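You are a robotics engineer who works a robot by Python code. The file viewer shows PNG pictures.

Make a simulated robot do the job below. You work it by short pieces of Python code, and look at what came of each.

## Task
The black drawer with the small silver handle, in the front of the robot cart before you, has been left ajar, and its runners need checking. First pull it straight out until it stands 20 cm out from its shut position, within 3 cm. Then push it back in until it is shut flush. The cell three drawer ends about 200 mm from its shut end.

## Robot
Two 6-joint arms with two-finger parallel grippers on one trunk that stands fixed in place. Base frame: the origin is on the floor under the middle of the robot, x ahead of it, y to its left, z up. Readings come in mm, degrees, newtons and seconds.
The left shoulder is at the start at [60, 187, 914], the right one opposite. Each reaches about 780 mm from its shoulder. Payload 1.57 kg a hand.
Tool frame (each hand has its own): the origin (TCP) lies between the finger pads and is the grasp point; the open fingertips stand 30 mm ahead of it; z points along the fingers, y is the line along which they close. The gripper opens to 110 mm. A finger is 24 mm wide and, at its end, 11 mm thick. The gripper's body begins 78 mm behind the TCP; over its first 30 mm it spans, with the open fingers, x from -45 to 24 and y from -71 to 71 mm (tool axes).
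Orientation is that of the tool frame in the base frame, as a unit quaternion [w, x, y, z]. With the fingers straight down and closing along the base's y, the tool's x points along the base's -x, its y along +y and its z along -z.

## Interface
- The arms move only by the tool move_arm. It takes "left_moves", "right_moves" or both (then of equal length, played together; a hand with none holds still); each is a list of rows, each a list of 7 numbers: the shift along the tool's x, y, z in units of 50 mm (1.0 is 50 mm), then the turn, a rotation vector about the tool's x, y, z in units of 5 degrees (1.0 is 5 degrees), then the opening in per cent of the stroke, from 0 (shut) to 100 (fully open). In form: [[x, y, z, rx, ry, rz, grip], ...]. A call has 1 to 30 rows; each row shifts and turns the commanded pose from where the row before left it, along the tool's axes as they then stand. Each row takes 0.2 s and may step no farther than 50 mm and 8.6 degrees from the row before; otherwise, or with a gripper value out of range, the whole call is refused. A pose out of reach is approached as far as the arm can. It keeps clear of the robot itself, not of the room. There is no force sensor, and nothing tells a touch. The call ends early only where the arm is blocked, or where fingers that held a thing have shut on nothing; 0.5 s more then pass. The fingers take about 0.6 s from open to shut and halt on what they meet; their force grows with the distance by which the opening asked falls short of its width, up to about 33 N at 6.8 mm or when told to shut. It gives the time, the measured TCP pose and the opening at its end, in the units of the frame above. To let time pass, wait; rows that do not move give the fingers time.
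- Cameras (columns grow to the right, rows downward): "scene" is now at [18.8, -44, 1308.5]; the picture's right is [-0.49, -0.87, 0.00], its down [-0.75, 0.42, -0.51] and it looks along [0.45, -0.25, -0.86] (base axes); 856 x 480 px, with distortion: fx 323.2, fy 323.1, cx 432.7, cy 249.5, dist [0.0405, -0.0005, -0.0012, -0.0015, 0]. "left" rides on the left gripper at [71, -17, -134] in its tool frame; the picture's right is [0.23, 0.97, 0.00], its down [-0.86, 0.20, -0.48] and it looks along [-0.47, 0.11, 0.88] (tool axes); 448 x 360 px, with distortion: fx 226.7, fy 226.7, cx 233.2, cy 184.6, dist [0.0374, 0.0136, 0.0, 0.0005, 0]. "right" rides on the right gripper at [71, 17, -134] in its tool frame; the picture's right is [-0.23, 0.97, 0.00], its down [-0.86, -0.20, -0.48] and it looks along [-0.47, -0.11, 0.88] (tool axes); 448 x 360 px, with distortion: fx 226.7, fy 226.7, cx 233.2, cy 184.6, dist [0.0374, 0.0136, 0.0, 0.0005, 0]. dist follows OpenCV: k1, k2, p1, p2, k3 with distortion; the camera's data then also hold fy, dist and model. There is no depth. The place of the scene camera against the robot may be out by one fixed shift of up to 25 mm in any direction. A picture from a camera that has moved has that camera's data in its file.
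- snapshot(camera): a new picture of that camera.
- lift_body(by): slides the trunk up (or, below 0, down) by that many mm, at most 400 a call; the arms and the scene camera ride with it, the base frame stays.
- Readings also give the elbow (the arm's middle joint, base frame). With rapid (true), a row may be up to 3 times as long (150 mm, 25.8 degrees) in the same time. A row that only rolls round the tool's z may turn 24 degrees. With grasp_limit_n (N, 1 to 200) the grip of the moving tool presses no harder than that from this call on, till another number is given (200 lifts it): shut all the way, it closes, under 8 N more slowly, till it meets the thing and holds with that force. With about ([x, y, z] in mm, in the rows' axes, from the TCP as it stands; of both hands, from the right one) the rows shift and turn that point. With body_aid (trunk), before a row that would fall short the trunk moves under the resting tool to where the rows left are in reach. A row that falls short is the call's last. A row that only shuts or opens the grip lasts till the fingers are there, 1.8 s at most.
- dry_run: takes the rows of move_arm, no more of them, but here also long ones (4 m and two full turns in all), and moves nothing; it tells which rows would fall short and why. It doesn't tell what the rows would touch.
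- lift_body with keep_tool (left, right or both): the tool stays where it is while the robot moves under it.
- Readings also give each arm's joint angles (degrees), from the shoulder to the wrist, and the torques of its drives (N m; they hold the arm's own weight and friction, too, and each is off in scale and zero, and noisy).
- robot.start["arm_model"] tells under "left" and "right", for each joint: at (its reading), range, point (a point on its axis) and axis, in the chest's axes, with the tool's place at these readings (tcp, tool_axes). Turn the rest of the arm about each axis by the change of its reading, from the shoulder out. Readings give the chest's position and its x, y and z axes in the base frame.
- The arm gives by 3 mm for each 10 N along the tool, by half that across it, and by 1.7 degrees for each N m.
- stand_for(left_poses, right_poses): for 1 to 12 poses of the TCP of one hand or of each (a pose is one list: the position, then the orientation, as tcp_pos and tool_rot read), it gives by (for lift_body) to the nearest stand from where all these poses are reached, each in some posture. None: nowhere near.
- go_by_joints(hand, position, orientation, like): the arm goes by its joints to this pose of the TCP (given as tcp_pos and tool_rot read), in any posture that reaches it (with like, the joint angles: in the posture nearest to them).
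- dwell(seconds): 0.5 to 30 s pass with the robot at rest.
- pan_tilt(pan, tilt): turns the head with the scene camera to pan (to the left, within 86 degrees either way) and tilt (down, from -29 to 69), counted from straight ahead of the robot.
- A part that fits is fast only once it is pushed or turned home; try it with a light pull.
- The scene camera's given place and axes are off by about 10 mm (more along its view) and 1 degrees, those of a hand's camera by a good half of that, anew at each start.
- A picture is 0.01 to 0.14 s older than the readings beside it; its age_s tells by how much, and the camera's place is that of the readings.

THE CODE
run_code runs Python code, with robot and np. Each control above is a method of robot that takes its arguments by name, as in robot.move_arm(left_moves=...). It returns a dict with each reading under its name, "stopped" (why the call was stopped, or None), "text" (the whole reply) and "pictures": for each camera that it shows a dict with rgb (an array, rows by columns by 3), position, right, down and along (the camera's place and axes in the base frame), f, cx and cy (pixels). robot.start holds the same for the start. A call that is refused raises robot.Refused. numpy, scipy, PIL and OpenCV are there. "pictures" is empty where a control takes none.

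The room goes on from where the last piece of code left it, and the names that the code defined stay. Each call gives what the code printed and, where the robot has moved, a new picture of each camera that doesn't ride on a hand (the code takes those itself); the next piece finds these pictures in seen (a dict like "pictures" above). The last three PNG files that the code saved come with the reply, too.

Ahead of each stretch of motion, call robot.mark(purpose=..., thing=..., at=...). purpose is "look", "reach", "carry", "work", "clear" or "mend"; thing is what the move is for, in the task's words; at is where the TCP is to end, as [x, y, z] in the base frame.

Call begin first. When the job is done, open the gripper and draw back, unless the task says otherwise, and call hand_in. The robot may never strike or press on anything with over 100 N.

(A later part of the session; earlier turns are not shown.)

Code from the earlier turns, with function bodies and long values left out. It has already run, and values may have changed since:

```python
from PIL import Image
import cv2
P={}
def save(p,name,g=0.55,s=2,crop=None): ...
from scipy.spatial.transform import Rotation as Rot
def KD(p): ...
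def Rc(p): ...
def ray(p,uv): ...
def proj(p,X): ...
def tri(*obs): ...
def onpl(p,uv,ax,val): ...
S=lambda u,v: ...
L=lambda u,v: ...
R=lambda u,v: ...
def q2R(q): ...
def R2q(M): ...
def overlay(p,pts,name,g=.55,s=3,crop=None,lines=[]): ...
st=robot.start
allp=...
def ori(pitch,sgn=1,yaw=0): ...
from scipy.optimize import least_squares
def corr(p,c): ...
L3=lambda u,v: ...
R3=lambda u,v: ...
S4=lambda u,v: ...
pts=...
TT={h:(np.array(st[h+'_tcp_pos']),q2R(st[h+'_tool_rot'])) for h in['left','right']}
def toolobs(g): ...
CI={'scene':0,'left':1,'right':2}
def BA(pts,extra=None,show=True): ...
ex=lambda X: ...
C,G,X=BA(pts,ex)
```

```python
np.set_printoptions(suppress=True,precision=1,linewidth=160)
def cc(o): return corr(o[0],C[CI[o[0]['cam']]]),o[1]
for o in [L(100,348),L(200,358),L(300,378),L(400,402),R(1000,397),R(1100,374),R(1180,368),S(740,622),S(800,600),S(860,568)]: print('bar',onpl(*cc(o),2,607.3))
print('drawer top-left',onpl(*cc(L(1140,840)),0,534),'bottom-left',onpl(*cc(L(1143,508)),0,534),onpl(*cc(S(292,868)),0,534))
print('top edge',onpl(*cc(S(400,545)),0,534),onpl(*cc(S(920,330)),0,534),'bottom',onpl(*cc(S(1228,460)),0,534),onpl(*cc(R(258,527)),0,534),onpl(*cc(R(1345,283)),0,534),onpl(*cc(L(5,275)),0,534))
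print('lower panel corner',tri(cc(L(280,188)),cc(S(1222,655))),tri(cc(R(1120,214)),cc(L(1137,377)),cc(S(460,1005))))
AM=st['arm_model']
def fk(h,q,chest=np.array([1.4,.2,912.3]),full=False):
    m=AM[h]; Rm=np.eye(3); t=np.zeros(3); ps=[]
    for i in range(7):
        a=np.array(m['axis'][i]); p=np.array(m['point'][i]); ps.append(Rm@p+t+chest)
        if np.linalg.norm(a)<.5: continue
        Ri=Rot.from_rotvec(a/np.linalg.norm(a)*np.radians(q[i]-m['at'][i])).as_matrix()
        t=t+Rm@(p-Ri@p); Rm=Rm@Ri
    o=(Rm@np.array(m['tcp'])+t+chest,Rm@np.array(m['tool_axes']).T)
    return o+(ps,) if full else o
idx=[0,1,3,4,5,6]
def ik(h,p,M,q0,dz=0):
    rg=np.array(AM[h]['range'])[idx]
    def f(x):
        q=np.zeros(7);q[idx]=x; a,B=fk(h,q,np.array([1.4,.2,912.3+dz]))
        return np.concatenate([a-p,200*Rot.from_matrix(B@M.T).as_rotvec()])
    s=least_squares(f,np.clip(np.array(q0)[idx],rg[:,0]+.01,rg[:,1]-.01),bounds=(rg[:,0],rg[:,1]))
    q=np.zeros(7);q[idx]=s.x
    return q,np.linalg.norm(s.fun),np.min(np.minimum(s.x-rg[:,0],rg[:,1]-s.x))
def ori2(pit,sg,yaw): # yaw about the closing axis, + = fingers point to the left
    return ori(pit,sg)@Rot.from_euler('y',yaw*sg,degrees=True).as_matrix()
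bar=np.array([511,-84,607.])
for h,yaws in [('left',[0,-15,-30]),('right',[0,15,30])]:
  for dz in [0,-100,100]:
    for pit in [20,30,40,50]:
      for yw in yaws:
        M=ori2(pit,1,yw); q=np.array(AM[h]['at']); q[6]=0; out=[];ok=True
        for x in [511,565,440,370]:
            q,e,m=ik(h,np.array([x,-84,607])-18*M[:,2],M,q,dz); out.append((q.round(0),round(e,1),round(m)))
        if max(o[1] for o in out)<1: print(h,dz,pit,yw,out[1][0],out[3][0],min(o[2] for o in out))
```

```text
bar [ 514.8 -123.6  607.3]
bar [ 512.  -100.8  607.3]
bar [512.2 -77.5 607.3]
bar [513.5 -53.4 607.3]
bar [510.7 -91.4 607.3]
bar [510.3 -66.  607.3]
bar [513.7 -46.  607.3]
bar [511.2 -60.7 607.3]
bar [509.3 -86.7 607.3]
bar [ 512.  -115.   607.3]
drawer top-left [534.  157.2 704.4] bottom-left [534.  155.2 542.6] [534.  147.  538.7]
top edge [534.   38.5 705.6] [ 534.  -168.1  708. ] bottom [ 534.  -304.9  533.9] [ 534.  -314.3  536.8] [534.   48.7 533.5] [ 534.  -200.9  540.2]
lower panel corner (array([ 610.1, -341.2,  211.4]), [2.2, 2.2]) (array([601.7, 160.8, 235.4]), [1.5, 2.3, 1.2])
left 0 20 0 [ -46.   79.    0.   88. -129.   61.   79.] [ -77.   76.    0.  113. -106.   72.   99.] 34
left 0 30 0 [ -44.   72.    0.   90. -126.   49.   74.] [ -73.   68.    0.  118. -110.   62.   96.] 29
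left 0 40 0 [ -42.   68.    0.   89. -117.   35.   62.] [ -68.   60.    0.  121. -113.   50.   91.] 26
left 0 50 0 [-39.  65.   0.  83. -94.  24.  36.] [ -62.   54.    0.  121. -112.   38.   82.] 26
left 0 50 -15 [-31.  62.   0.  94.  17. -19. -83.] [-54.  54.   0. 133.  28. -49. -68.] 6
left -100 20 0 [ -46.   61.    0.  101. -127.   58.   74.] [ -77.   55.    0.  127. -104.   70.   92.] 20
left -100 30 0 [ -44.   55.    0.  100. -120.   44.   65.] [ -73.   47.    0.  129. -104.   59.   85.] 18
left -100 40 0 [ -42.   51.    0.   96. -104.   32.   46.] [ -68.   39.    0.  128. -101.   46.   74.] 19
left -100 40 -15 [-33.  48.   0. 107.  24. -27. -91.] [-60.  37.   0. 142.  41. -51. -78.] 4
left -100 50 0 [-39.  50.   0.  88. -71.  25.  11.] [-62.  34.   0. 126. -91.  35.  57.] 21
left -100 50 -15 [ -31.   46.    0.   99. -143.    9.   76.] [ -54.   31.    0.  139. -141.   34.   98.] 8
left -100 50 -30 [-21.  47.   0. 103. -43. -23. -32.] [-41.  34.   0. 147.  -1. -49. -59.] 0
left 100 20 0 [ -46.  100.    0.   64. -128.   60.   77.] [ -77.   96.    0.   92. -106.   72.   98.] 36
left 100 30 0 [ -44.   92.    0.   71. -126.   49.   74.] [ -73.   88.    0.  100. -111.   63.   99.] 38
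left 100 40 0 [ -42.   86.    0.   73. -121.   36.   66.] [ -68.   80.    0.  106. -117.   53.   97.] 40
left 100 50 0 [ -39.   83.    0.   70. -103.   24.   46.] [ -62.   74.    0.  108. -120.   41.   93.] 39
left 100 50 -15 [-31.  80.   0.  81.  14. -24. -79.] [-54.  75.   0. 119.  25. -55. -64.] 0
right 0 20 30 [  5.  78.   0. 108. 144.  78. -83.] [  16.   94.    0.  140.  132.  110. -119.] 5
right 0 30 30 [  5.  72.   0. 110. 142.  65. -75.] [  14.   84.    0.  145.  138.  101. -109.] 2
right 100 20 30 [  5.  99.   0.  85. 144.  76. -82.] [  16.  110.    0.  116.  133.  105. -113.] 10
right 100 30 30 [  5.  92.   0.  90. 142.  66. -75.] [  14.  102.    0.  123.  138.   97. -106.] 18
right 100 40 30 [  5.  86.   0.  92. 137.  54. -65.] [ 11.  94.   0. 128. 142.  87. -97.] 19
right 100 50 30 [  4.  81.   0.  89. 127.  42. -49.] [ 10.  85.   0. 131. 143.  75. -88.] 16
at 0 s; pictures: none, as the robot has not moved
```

```python
for h,yaws in [('left',[0,-10,-20,-30]),('right',[0,15,30])]:
  for pit in [0,15,25,30,35,40,45,50]:
      o=[]
      for yw in yaws:
        for sg in [1,-1]:
          M=ori2(pit,sg,yw)
          r=robot.stand_for(**{h+'_poses':[(np.array([x,-84,607])-18*M[:,2]).tolist()+R2q(M) for x in (372,410,450,511,575)]})
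          o.append((yw,sg,r.get('by')))
      print(h,pit,o)
```

```text
left 0 [(0, 1, -300.0), (0, -1, -300.0), (-10, 1, -300.0), (-10, -1, -300.0), (-20, 1, None), (-20, -1, None), (-30, 1, None), (-30, -1, None)]
left 15 [(0, 1, -200.0), (0, -1, -200.0), (-10, 1, -200.0), (-10, -1, -200.0), (-20, 1, -400.0), (-20, -1, -400.0), (-30, 1, -400.0), (-30, -1, -400.0)]
left 25 [(0, 1, -200.0), (0, -1, -200.0), (-10, 1, -200.0), (-10, -1, -200.0), (-20, 1, -300.0), (-20, -1, -300.0), (-30, 1, None), (-30, -1, None)]
left 30 [(0, 1, -200.0), (0, -1, -200.0), (-10, 1, -200.0), (-10, -1, -200.0), (-20, 1, -300.0), (-20, -1, -300.0), (-30, 1, None), (-30, -1, None)]
left 35 [(0, 1, -100.0), (0, -1, -100.0), (-10, 1, -100.0), (-10, -1, -100.0), (-20, 1, -100.0), (-20, -1, -100.0), (-30, 1, -300.0), (-30, -1, -300.0)]
left 40 [(0, 1, -100.0), (0, -1, -100.0), (-10, 1, -100.0), (-10, -1, -100.0), (-20, 1, -100.0), (-20, -1, -100.0), (-30, 1, -300.0), (-30, -1, -300.0)]
left 45 [(0, 1, -100.0), (0, -1, -100.0), (-10, 1, -100.0), (-10, -1, -100.0), (-20, 1, 0.0), (-20, -1, 0.0), (-30, 1, -300.0), (-30, -1, -300.0)]
left 50 [(0, 1, -100.0), (0, -1, -100.0), (-10, 1, 0.0), (-10, -1, 0.0), (-20, 1, 0.0), (-20, -1, 0.0), (-30, 1, -100.0), (-30, -1, -100.0)]
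right 0 [(0, 1, None), (0, -1, None), (15, 1, None), (15, -1, None), (30, 1, None), (30, -1, None)]
right 15 [(0, 1, None), (0, -1, None), (15, 1, None), (15, -1, None), (30, 1, 0.0), (30, -1, 0.0)]
right 25 [(0, 1, None), (0, -1, None), (15, 1, None), (15, -1, None), (30, 1, 100.0), (30, -1, 100.0)]
right 30 [(0, 1, 100.0), (0, -1, 100.0), (15, 1, None), (15, -1, None), (30, 1, 100.0), (30, -1, 100.0)]
right 35 [(0, 1, 100.0), (0, -1, 100.0), (15, 1, None), (15, -1, None), (30, 1, 100.0), (30, -1, 100.0)]
right 40 [(0, 1, 100.0), (0, -1, 100.0), (15, 1, None), (15, -1, None), (30, 1, 100.0), (30, -1, 100.0)]
right 45 [(0, 1, 100.0), (0, -1, 100.0), (15, 1, None), (15, -1, None), (30, 1, 100.0), (30, -1, 100.0)]
right 50 [(0, 1, 100.0), (0, -1, 100.0), (15, 1, None), (15, -1, None), (30, 1, 100.0), (30, -1, 100.0)]
at 0 s; pictures: scene
```

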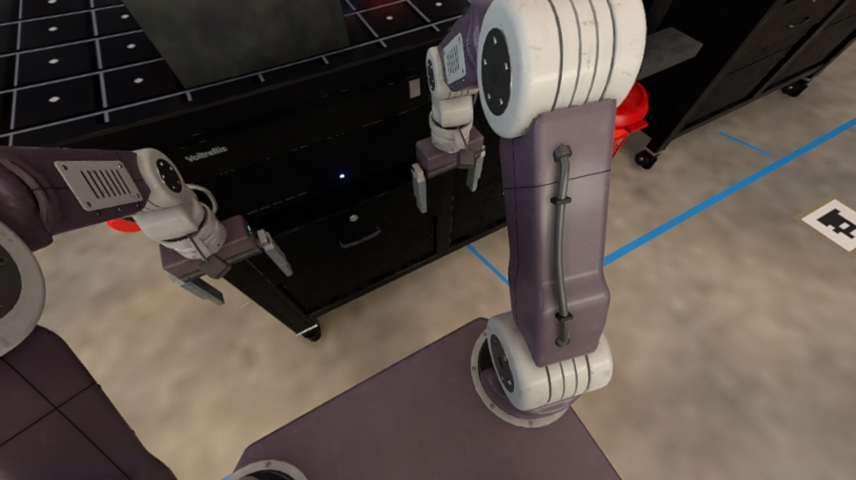

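```python
for dz in [80,120,160,200]:
  for pit in [25,30,35,40]:
    for yw in [0,-8]:
        M=ori2(pit,1,yw); q=np.array([-20,90,0,100,-140,70,60.]); out=[]
        for x in [511,585,440,380]:
            q,e,m=ik('right',np.array([x,-84,607])-18*M[:,2],M,q,dz); out.append((q.round(0),round(e,1),round(m)))
        r=robot.stand_for(right_poses=[(np.array([x,-84,607-dz])-18*M[:,2]).tolist()+R2q(M) for x in (372,410,450,511,585)])
        print(dz,pit,yw,out[1][0],out[3][0],max(o[1] for o in out),min(o[2] for o in out),r.get('by'))
```

```text
80 25 0 [ -20.   88.    0.   95. -161.   68.  -89.] [ -51.   97.    0.  126. -135.   94.  -58.] 0.0 3 None
80 25 -8 [ -26.   89.    0.   91. -145.   65.  -94.] [ -59.   94.    0.  122. -122.   82.  -61.] 0.0 19 None
80 30 0 [ -19.   84.    0.   97. -161.   61.  -90.] [ -48.   93.    0.  130. -140.   91.  -60.] 0.0 3 None
80 30 -8 [ -25.   85.    0.   93. -145.   58.  -96.] [ -56.   90.    0.  125. -127.   79.  -63.] 0.0 19 -400.0
80 35 0 [ -18.   81.    0.   98. -161.   54.  -91.] [ -44.   88.    0.  133. -145.   87.  -63.] 0.0 3 100.0
80 35 -8 [ -24.   81.    0.   94. -144.   51.  -99.] [ -52.   85.    0.  128. -131.   75.  -65.] 0.0 19 -400.0
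80 40 0 [ -18.   78.    0.   98. -161.   45.  -92.] [ -41.   83.    0.  135. -150.   82.  -66.] 0.0 3 100.0
80 40 -8 [ -23.   79.    0.   93. -142.   44. -103.] [ -49.   81.    0.  131. -135.   70.  -68.] 0.0 16 -400.0
120 25 0 [ -20.   96.    0.   86. -161.   67.  -89.] [ -51.  104.    0.  116. -135.   92.  -60.] 0.0 3 None
120 25 -8 [ -26.   97.    0.   81. -145.   64.  -95.] [ -59.  101.    0.  112. -122.   81.  -63.] 0.0 19 None
120 30 0 [ -19.   92.    0.   88. -161.   60.  -90.] [ -48.  100.    0.  120. -140.   90.  -61.] 0.0 3 0.0
120 30 -8 [ -25.   93.    0.   84. -145.   58.  -97.] [ -56.   97.    0.  116. -127.   78.  -64.] 0.0 19 None
120 35 0 [ -18.   89.    0.   90. -161.   53.  -91.] [ -44.   96.    0.  124. -145.   86.  -64.] 0.0 3 0.0
120 35 -8 [ -24.   89.    0.   85. -144.   51.  -99.] [ -52.   93.    0.  120. -131.   74.  -66.] 0.0 20 0.0
120 40 0 [ -18.   85.    0.   90. -161.   46.  -92.] [ -41.   91.    0.  127. -150.   81.  -66.] 0.0 3 0.0
120 40 -8 [ -23.   86.    0.   86. -142.   44. -103.] [ -49.   89.    0.  122. -135.   70.  -68.] 0.0 20 0.0
160 25 0 [ -20.  105.    0.   74. -160.   64.  -90.] [ -51.  111.    0.  105. -135.   90.  -62.] 0.0 4 None
160 25 -8 [ -26.  106.    0.   69. -144.   61.  -97.] [ -59.  109.    0.  102. -121.   79.  -66.] 0.0 20 None
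160 30 0 [ -19.  101.    0.   78. -161.   58.  -91.] [ -48.  107.    0.  110. -140.   87.  -63.] 0.0 3 0.0
160 30 -8 [ -25.  102.    0.   73. -144.   56.  -98.] [ -56.  104.    0.  106. -126.   76.  -66.] 0.0 20 None
160 35 0 [ -18.   97.    0.   80. -161.   52.  -91.] [ -44.  103.    0.  114. -145.   84.  -65.] 0.0 3 0.0
160 35 -8 [ -24.   98.    0.   75. -143.   50. -101.] [ -52.  100.    0.  110. -131.   73.  -68.] 0.0 21 0.0
160 40 0 [ -18.   94.    0.   81. -161.   45.  -92.] [ -41.   98.    0.  117. -149.   79.  -67.] 0.0 3 0.0
160 40 -8 [ -23.   95.    0.   76. -141.   43. -104.] [ -49.   96.    0.  113. -135.   69.  -69.] 0.0 20 0.0
200 25 0 [ -20.  115.    0.   59. -159.   59.  -92.] [ -51.  118.    0.   94. -135.   86.  -66.] 0.0 5 None
200 25 -8 [ -26.  116.    0.   53. -142.   56. -101.] [ -59.  116.    0.   90. -121.   77.  -69.] 0.0 22 None
200 30 0 [ -19.  110.    0.   64. -160.   54.  -92.] [ -48.  114.    0.   99. -140.   84.  -66.] 0.0 4 -100.0
200 30 -8 [ -25.  111.    0.   58. -142.   52. -102.] [ -56.  112.    0.   95. -125.   74.  -69.] 0.0 22 None
200 35 0 [ -18.  106.    0.   68. -160.   49.  -93.] [ -44.  110.    0.  104. -145.   81.  -67.] 0.0 4 -100.0
200 35 -8 [ -24.  107.    0.   62. -141.   47. -104.] [ -52.  108.    0.  100. -130.   71.  -70.] 0.0 22 None
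200 40 0 [ -18.  102.    0.   69. -160.   42.  -94.] [ -41.  106.    0.  107. -149.   77.  -69.] 0.0 4 -100.0
200 40 -8 [ -23.  104.    0.   64. -139.   41. -107.] [ -49.  104.    0.  103. -134.   67.  -72.] 0.0 21 -100.0
at 0 s; pictures: scene
```

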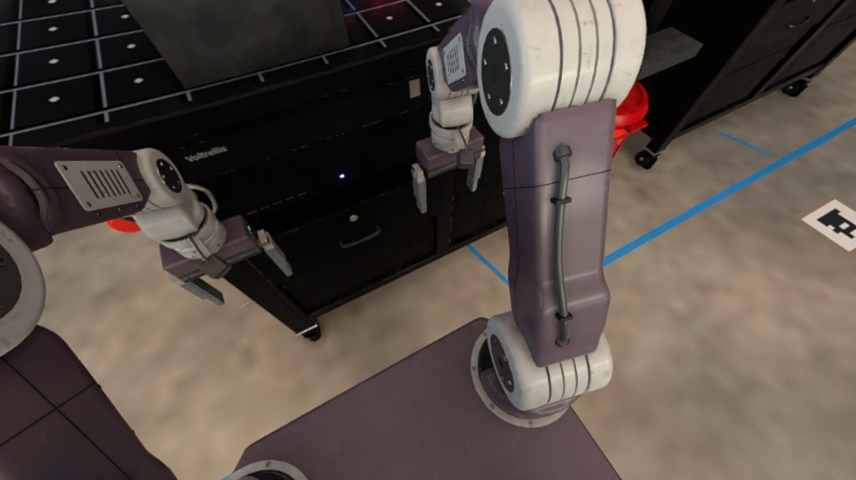

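```python
robot.mark(purpose='reach',thing='silver handle of the black drawer',at=[455,-84,646])
r=robot.lift_body(by=140,keep_tool='both'); print(r['text']); last=r
def snap(c):
    global last
    last=robot.snapshot(camera=c); p=last['pictures'][c]; p['cam']=c; return p
P1={c:snap(c) for c in ['scene','left','right']}
save(P1['scene'],'scene.png',g=.5)
```

```text
clock: 2.5
left_tcp_pos: [422.5, 135.7, 768.6]
left_tool_rot: [0.0, 0.001, 1.0, -0.001]
left_grip_width: 110.0
left_joint angles: [-8.1, 46.1, 0.0, 109.1, 0.0, 24.8, 8.1]
left_joint torques: [0.92, -15.66, -0.91, -2.93, 0.12, -0.03, -0.04]
left_elbow: [288.6, 154.0, 1228.0]
right_tcp_pos: [423.2, -273.3, 780.9]
right_tool_rot: [-0.001, 0.0, 1.0, 0.0]
right_grip_width: 110.0
right_joint angles: [13.4, 44.8, 0.0, 107.3, 0.0, 27.9, -13.3]
right_joint torques: [0.16, -12.44, -0.02, -1.96, -0.03, -0.16, 0.02]
right_elbow: [275.4, -238.2, 1232.4]
trunk travel left (down, up): [-582.0, 408.0]
chest position: [0.8, -0.2, 1052.3]
chest axes: [[1.0, 0.0, -0.0017], [0.0, 1.0, 0.0005], [0.0017, -0.0005, 1.0]]
head pan, tilt: [-29.4, 59.0]
at 2 s; pictures: scene, scene.png
```

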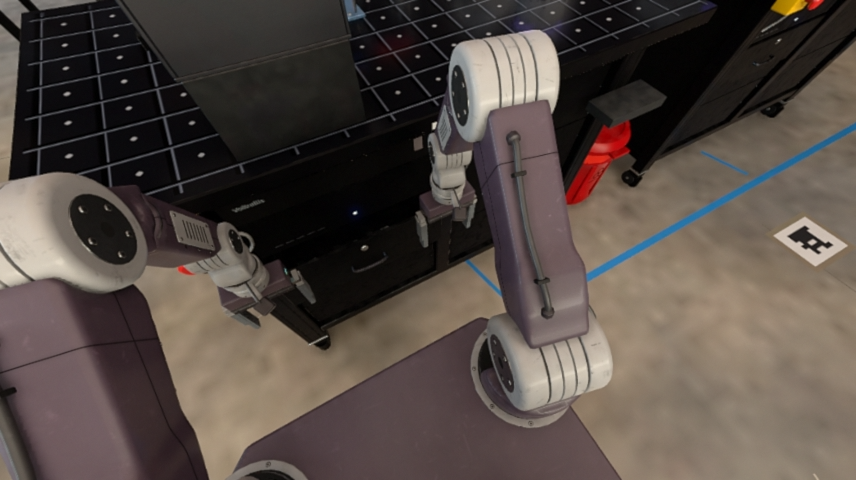

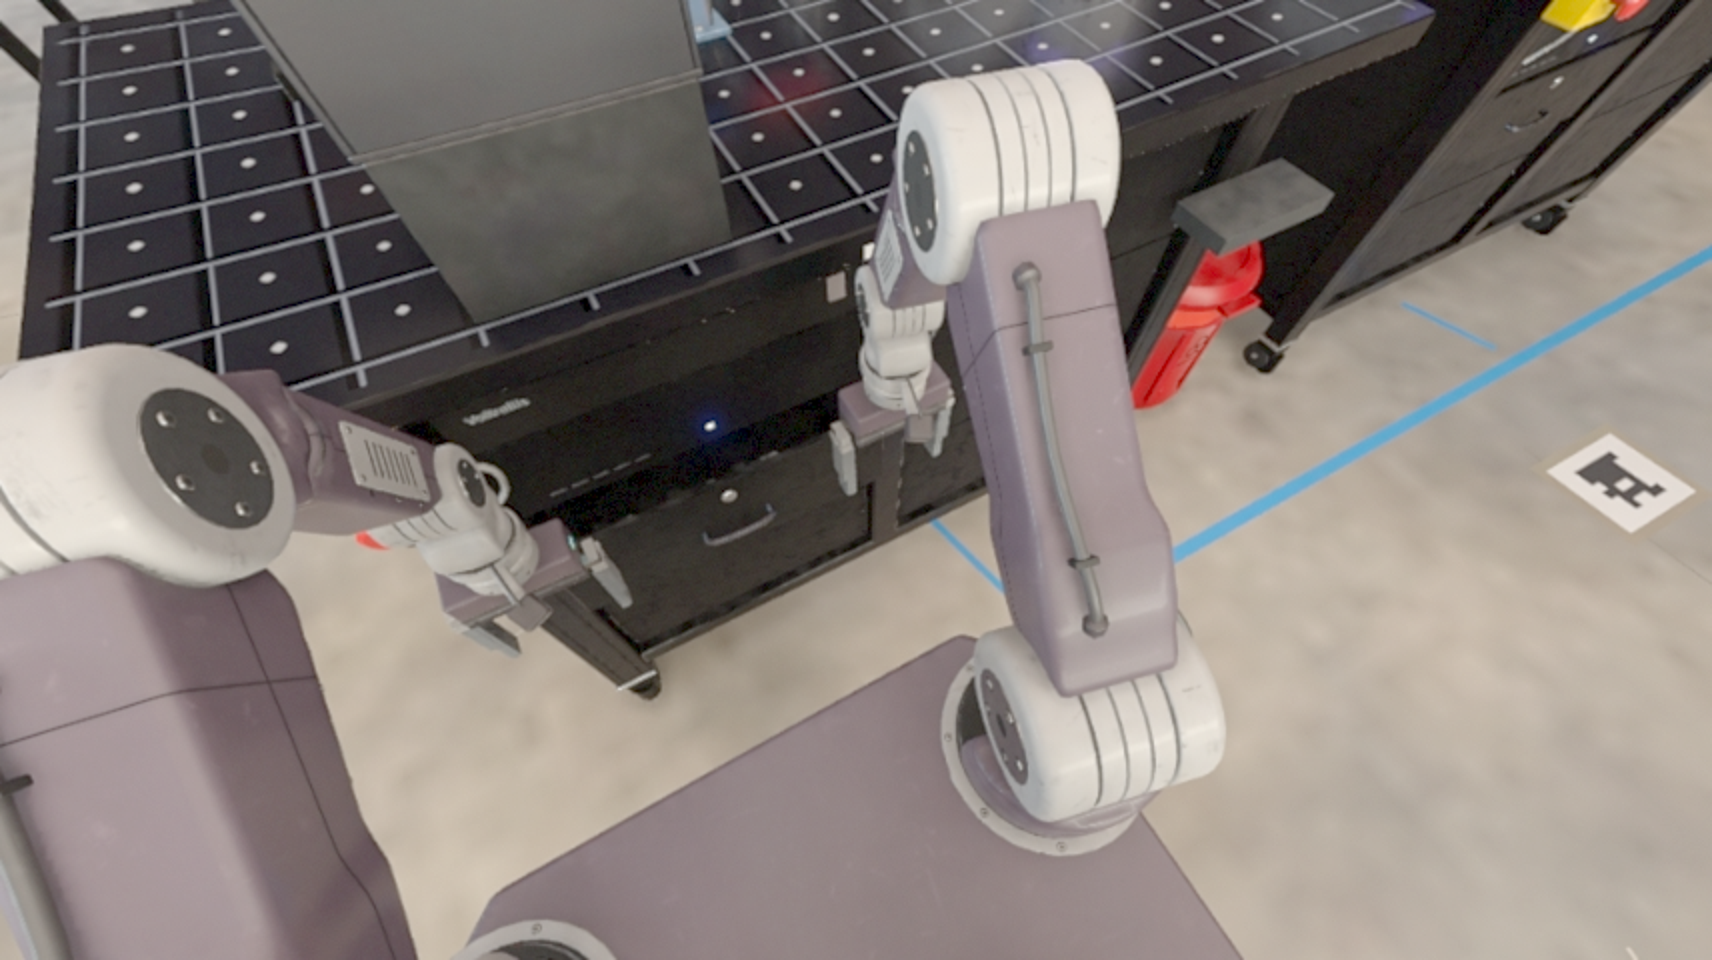

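```python
S0=lambda u,v:(P['scene'],(u/2-.5,v/2-.5)); S1=lambda u,v:(P1['scene'],(u/2-.5,v/2-.5))
print('slot end',tri(cc(S0(380,200)),cc(S1(485,344))),'led',tri(cc(S0(684,352)),cc(S1(710,426))),'lock',tri(cc(S0(708,436)),cc(S1(729,495.5))),'label',tri(cc(S0(829,176)),cc(S1(835,287))))
DZ=140; chest=np.array([1.4,.2,912.3+DZ])
def pose(h,r=None):
    r=r or last; return np.array(r[h+'_tcp_pos']),q2R(r[h+'_tool_rot'])
def rows_from(p0,M0,wps):
    rows=[]
    for p,M,g in wps:
        rows.append((M0.T@(p-p0)/50).tolist()+(np.degrees(Rot.from_matrix(M0.T@M).as_rotvec())/5).tolist()+[float(g)]); p0,M0=p,M
    return rows
p0,M0=pose('right'); q0=np.array(last['right_joint angles'])
plans={}
for sg in [1,-1]:
    Mg=ori2(34,sg,-3); pre=bar-(18+60)*Mg[:,2]
    q1,e,m=ik('right',pre,Mg,[-20,90,0,100,-140,70,-80*sg],DZ); print(sg,pre,q1,e,m)
    qs,_,_=ik('right',p0,M0,q0,DZ)
    N=16; wps=[]; q=qs.copy()
    for k in range(1,N+1):
        t=k/N; s=.5*t+.5*(3*t*t-2*t**3)
        w=qs+(q1-qs)*s; w[5]-=22*np.sin(np.pi*s)*(0.5+s)
        pt=p0+(pre-p0)*s+np.array([-22,0,0])*np.sin(np.pi*s)
        def f(x):
            w[[0,1,3]]=x; return fk('right',w,chest)[0]-pt
        f(least_squares(f,q[[0,1,3]]).x); q=w.copy()
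        a,B,ps=fk('right',q,chest,True); g=100-(100-32)*s
        if k==N: a,B=pre,Mg
        wps.append((a,B,g))
        body=np.array([a+B@np.array(v) for v in [(x,y,30) for x in(-12,12) for y in(-g*.55-11,g*.55+11)]+[(x,y,-78) for x in(-45,24) for y in(-71,71)]+[(95,17,-125)]])
        print(k,q.round(0),a.round(0),'maxx',body[:,0].max().round(),'wrist',ps[5].round())
    rows=rows_from(p0,M0,wps); plans[sg]=(rows,pre,Mg)
    print('max turn',max(np.linalg.norm(r[3:6])*5 for r in rows))
    print(robot.dry_run(right_moves=rows)['text'])
```

```text
slot end (array([575.2,  65.2, 999.6]), [0.2, 0.2]) led (array([ 606.8, -101.1,  737.1]), [0.3, 0.3]) lock (array([546.6, -87.1, 655.3]), [0.6, 0.6]) label (array([ 600.8, -295.6,  894. ]), [0.6, 0.6])
Traceback (most recent call last):
  File "code10", line 12, in <module>
    p0,M0=pose('right'); q0=np.array(last['right_joint angles'])
          ~~~~^^^^^^^^^
  File "code10", line 6, in pose
    r=r or last; return np.array(r[h+'_tcp_pos']),q2R(r[h+'_tool_rot'])
                                 ~^^^^^^^^^^^^^^
KeyError: 'right_tcp_pos'
at 2 s; pictures: none, as the robot has not moved
```

```python
last=r
def snap(c):
    p=robot.snapshot(camera=c)['pictures'][c]; p['cam']=c; return p
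p0,M0=pose('right'); q0=np.array(last['right_joint angles'])
plans={}
for sg in [1,-1]:
    Mg=ori2(34,sg,-3); pre=bar-(18+60)*Mg[:,2]
    q1,e,m=ik('right',pre,Mg,[-20,90,0,100,-140,70,-80*sg],DZ); print(sg,pre,q1,e,m)
    qs,_,_=ik('right',p0,M0,q0,DZ)
    N=16; wps=[]; q=qs.copy()
    for k in range(1,N+1):
        t=k/N; s=.5*t+.5*(3*t*t-2*t**3)
        w=qs+(q1-qs)*s; w[5]-=22*np.sin(np.pi*s)*(0.5+s)
        pt=p0+(pre-p0)*s+np.array([-22,0,0])*np.sin(np.pi*s)
        def f(x):
            w[[0,1,3]]=x; return fk('right',w,chest)[0]-pt
        f(least_squares(f,q[[0,1,3]]).x); q=w.copy()
        a,B,ps=fk('right',q,chest,True); g=100-(100-32)*s
        if k==N: a,B=pre,Mg
        wps.append((a,B,g))
        body=np.array([a+B@np.array(v) for v in [(x,y,30) for x in(-12,12) for y in(-g*.55-11,g*.55+11)]+[(x,y,-78) for x in(-45,24) for y in(-71,71)]+[(95,17,-125)]])
        print(k,q.round(0),a.round(0),'maxx',body[:,0].max().round(),'wrist',ps[5].round())
    rows=rows_from(p0,M0,wps); plans[sg]=(rows,pre,Mg)
    print('max turn',max(np.linalg.norm(r_[3:6])*5 for r_ in rows))
    print(robot.dry_run(right_moves=rows)['text'])
```

```text
1 [446.4 -79.9 650.6] [ -33.    87.8    0.   115.1 -149.3   75.1  -78.2] 2.372480577283981e-13 14.716383443498103
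1 [ 11.  46.   0. 107.  -6.  28. -16.] [ 422. -266.  776.] maxx 480.0 wrist [ 428. -256. 1019.]
2 [  7.  47.   0. 107. -13.  29. -19.] [ 419. -257.  770.] maxx 492.0 wrist [ 431. -233. 1011.]
3 [  3.  49.   0. 107. -21.  29. -22.] [ 417. -246.  763.] maxx 501.0 wrist [ 430. -205. 1002.]
4 [ -2.  50.   0. 108. -30.  28. -27.] [ 415. -234.  754.] maxx 502.0 wrist [ 425. -175.  990.]
5 [ -7.  52.   0. 109. -41.  28. -31.] [ 413. -221.  745.] maxx 494.0 wrist [ 416. -145.  976.]
6 [-11.  54.   0. 111. -52.  28. -36.] [ 412. -206.  736.] maxx 482.0 wrist [ 404. -117.  962.]
7 [-16.  56.   0. 112. -63.  28. -41.] [ 412. -192.  726.] maxx 478.0 wrist [388. -92. 946.]
8 [-21.  59.   0. 113. -75.  30. -46.] [ 413. -177.  716.] maxx 465.0 wrist [371. -69. 929.]
9 [-25.  62.   0. 113. -86.  32. -51.] [ 415. -162.  706.] maxx 460.0 wrist [351. -49. 911.]
10 [-30.  65.   0. 114. -98.  36. -56.] [ 419. -147.  696.] maxx 460.0 wrist [329. -33. 891.]
11 [ -33.   69.    0.  115. -109.   42.  -61.] [ 423. -133.  686.] maxx 457.0 wrist [306. -25. 870.]
12 [ -36.   73.    0.  116. -119.   49.  -65.] [ 429. -119.  677.] maxx 471.0 wrist [285. -26. 850.]
13 [ -36.   77.    0.  116. -128.   56.  -69.] [ 434. -107.  669.] maxx 479.0 wrist [269. -33. 831.]
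14 [ -36.   81.    0.  117. -137.   63.  -73.] [439. -96. 662.] maxx 484.0 wrist [257. -44. 814.]
15 [ -35.   85.    0.  116. -144.   70.  -76.] [443. -87. 655.] maxx 486.0 wrist [250. -57. 799.]
16 [ -33.   88.    0.  115. -149.   75.  -78.] [446. -80. 651.] maxx 488.0 wrist [245. -67. 786.]
max turn 21.661448562771692
every row is in reach
-1 [446.4 -79.9 650.6] [ -32.9   87.8    0.   115.1 -149.3   75.1  101.8] 3.048118725834056e-11 14.69980857337211
1 [ 11.  46.   0. 107.  -6.  28.  -9.] [ 422. -266.  776.] maxx 473.0 wrist [ 428. -256. 1019.]
2 [  7.  47.   0. 107. -13.  29.  -4.] [ 419. -257.  770.] maxx 477.0 wrist [ 431. -233. 1011.]
3 [  3.  49.   0. 107. -21.  29.   3.] [ 417. -246.  763.] maxx 481.0 wrist [ 430. -205. 1002.]
4 [ -2.  50.   0. 108. -30.  28.  10.] [ 415. -234.  754.] maxx 485.0 wrist [ 425. -175.  990.]
5 [ -7.  52.   0. 109. -41.  28.  18.] [ 413. -221.  745.] maxx 486.0 wrist [ 416. -145.  976.]
6 [-11.  54.   0. 111. -52.  28.  26.] [ 412. -206.  736.] maxx 486.0 wrist [ 404. -117.  962.]
7 [-16.  56.   0. 112. -63.  28.  35.] [ 412. -192.  726.] maxx 484.0 wrist [388. -92. 946.]
8 [-21.  59.   0. 113. -75.  30.  44.] [ 413. -177.  716.] maxx 481.0 wrist [371. -69. 929.]
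9 [-25.  62.   0. 113. -86.  32.  53.] [ 415. -162.  706.] maxx 476.0 wrist [351. -49. 911.]
10 [-30.  65.   0. 114. -98.  36.  62.] [ 419. -147.  696.] maxx 469.0 wrist [329. -33. 891.]
11 [ -33.   69.    0.  115. -109.   42.   70.] [ 423. -133.  686.] maxx 473.0 wrist [306. -25. 870.]
12 [ -36.   73.    0.  116. -119.   49.   78.] [ 429. -119.  677.] maxx 477.0 wrist [285. -26. 850.]
13 [ -36.   77.    0.  116. -128.   56.   86.] [ 434. -107.  669.] maxx 480.0 wrist [269. -33. 831.]
14 [ -36.   81.    0.  117. -137.   63.   92.] [439. -96. 662.] maxx 483.0 wrist [257. -45. 814.]
15 [ -35.   85.    0.  116. -144.   70.   98.] [443. -87. 655.] maxx 486.0 wrist [250. -57. 799.]
16 [ -33.   88.    0.  115. -149.   75.  102.] [446. -80. 651.] maxx 488.0 wrist [245. -67. 786.]
max turn 9.248794511912266
every row is in reach
at 2 s; pictures: scene
```

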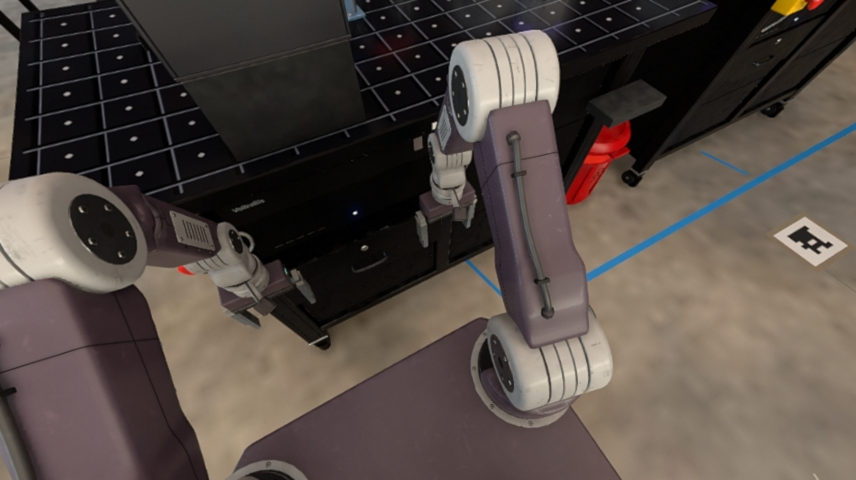

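```python
sg=-1
Mg=ori2(34,sg,-3); pre=bar-(18+55)*Mg[:,2]
q1,e,m=ik('right',pre,Mg,[-20,90,0,100,-140,70,-80*sg],DZ)
N=18; wps=[]; q=qs.copy()
for k in range(1,N+1):
    t=k/N; s=.5*t+.5*(3*t*t-2*t**3)
    w=qs+(q1-qs)*s; w[5]-=24*np.sin(np.pi*s)*(0.5+s)
    pt=p0+(pre-p0)*s+np.array([-22,0,0])*np.sin(np.pi*s)
    def f(x):
        w[[0,1,3]]=x; return fk('right',w,chest)[0]-pt
    f(least_squares(f,q[[0,1,3]]).x); q=w.copy()
    a,B=fk('right',q,chest); g=100-(100-30)*s
    if k==N: a,B=pre,Mg
    wps.append((a,B,g))
rowsA=rows_from(p0,M0,wps)
print(max(np.linalg.norm(r_[3:6])*5 for r_ in rowsA))
gp=bar-18*Mg[:,2]
ext=[(gp+np.array([d,0,0]),Mg,30) for d in (0,-50,-100,-130,-145,-50,30,60,85)]
d=robot.dry_run(right_moves=rows_from(p0,M0,wps+ext)); print({k:v for k,v in d.items() if k!='pictures'})
```

```text
8.247885748480975
{'stopped': None, 'text': 'every row is in reach', 'every row is in reach': ''}
at 2 s; pictures: scene
```

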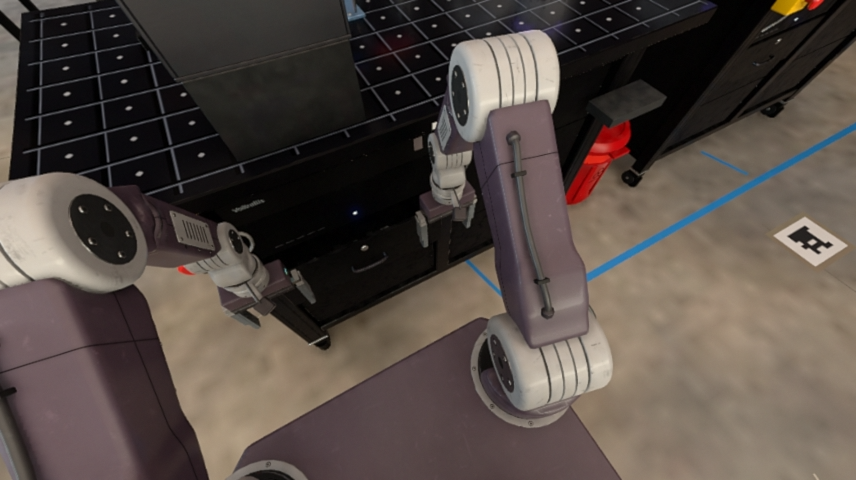

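```python
robot.mark(purpose='reach',thing='silver handle of the black drawer',at=pre.round().tolist())
last=robot.move_arm(right_moves=rowsA); print(last['text'])
P2={c:snap(c) for c in ['scene','left','right']}
CP=lambda p:corr(p,C[CI[p['cam']]])
overlay(CP(P2['right']),[X[n] for n in X]+[bar],'right.png',g=.5)
overlay(CP(P2['left']),[X[n] for n in X]+[bar],'left.png',g=.5)
```

```text
clock: 7.3
left_tcp_pos: [421.9, 135.7, 769.7]
left_tool_rot: [0.0, 0.001, 1.0, -0.001]
left_grip_width: 110.0
left_joint angles: [-8.1, 46.0, 0.0, 109.1, 0.0, 25.0, 8.1]
left_joint torques: [0.85, -15.6, -0.88, -3.14, 0.08, 0.03, -0.01]
left_elbow: [287.0, 155.8, 1228.3]
right_tcp_pos: [450.4, -81.4, 650.4]
right_tool_rot: [0.313, -0.616, 0.633, -0.349]
right_grip_width: 33.1
right_joint angles: [-32.3, 87.6, 0.0, 114.5, -149.5, 74.6, 101.1]
right_joint torques: [0.47, -11.9, 0.09, 0.73, 0.17, 0.96, -0.05]
right_elbow: [301.6, -35.7, 1033.4]
right joints allow a turn about the tool's z of: [70.0, -270.0]
trunk travel left (down, up): [-582.0, 408.0]
chest position: [2.4, 0.3, 1052.8]
chest axes: [[1.0, 0.0, -0.0015], [0.0, 1.0, -0.0003], [0.0015, 0.0003, 1.0]]
head pan, tilt: [-29.4, 59.0]
at 7 s; pictures: scene, right.png, left.png
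```

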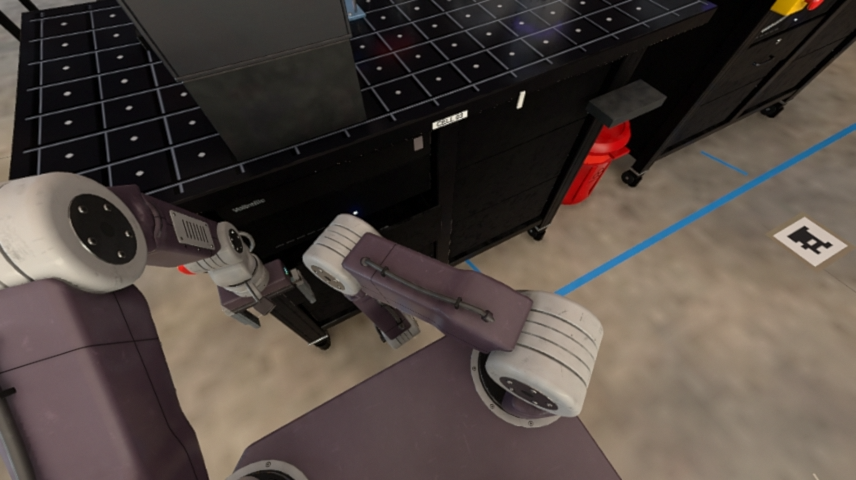

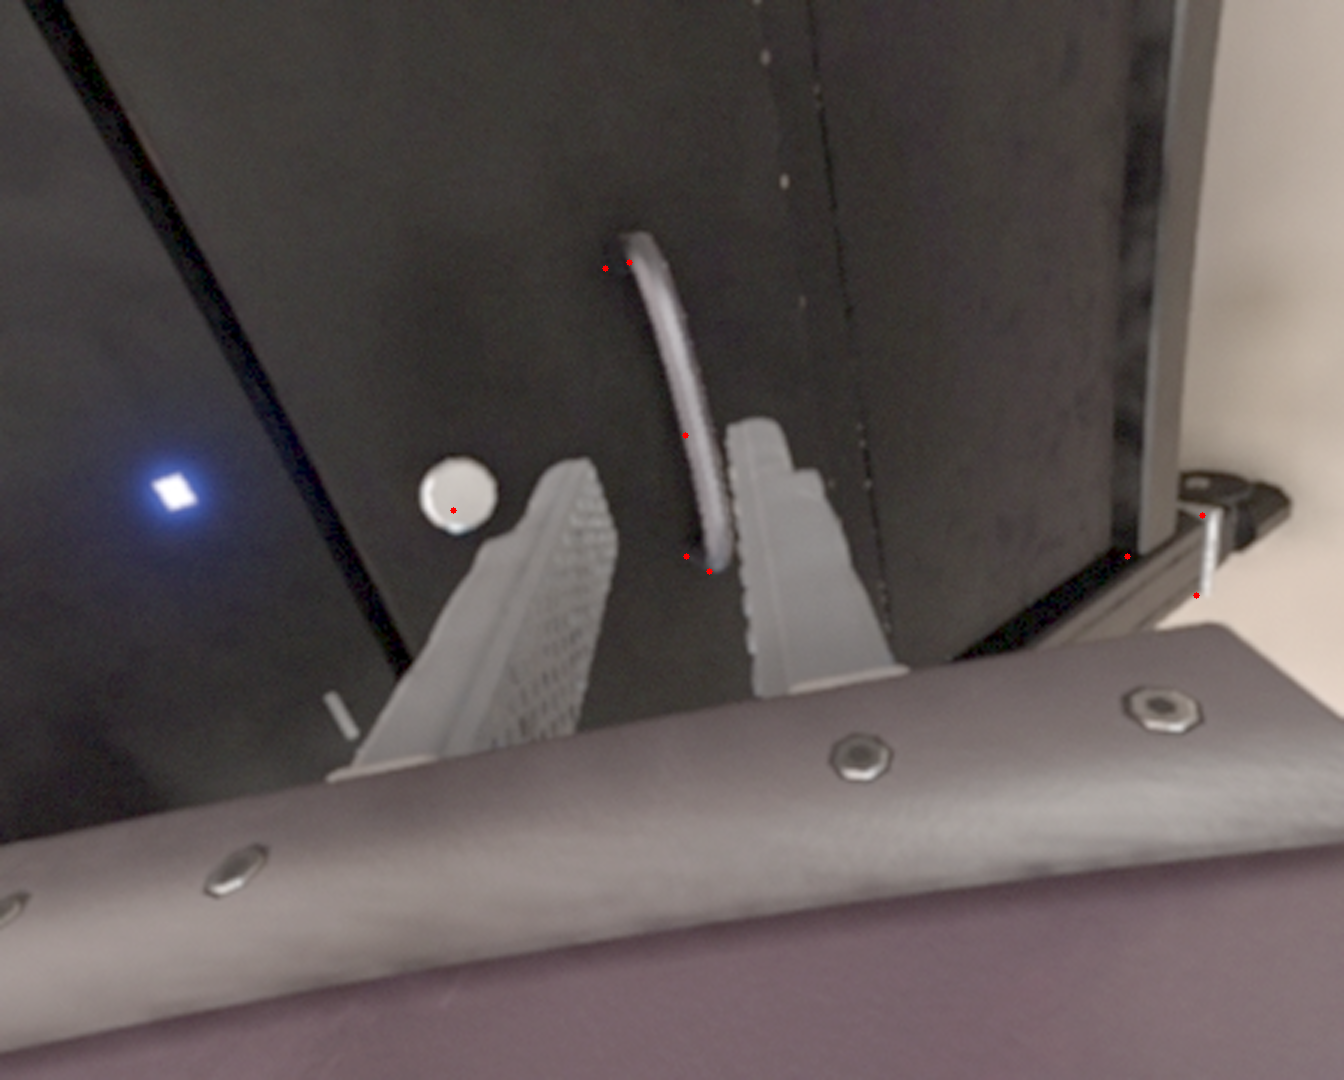

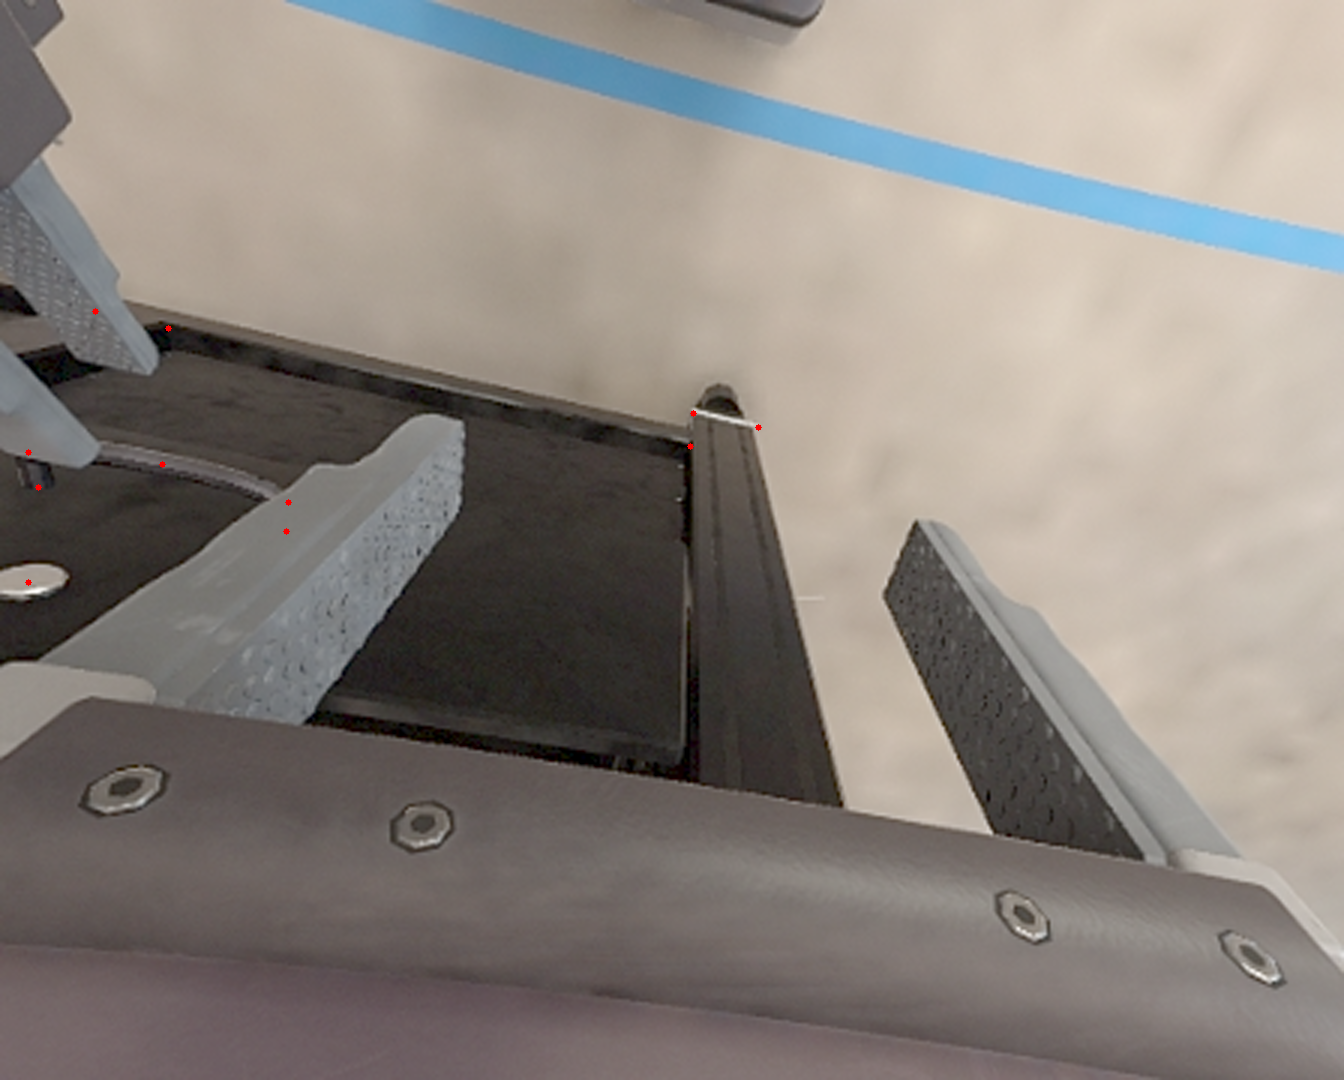

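```python
def avg(c,n=6):
    ps=[snap(c) for _ in range(n)]; p=ps[-1]; p['rgb']=np.mean([q['rgb'] for q in ps],0).round().astype(np.uint8); return p
A2={c:avg(c) for c in ['scene','left','right']}
save(A2['right'],'right.png',g=.5,s=8,crop=(130,60,300,210))
save(A2['scene'],'scene.png',g=.45,s=5,crop=(330,70,620,290))
save(A2['left'],'left.png',g=.5,s=6,crop=(0,70,260,270))
```

```text
at 7 s; pictures: right.png, scene.png, left.png
```

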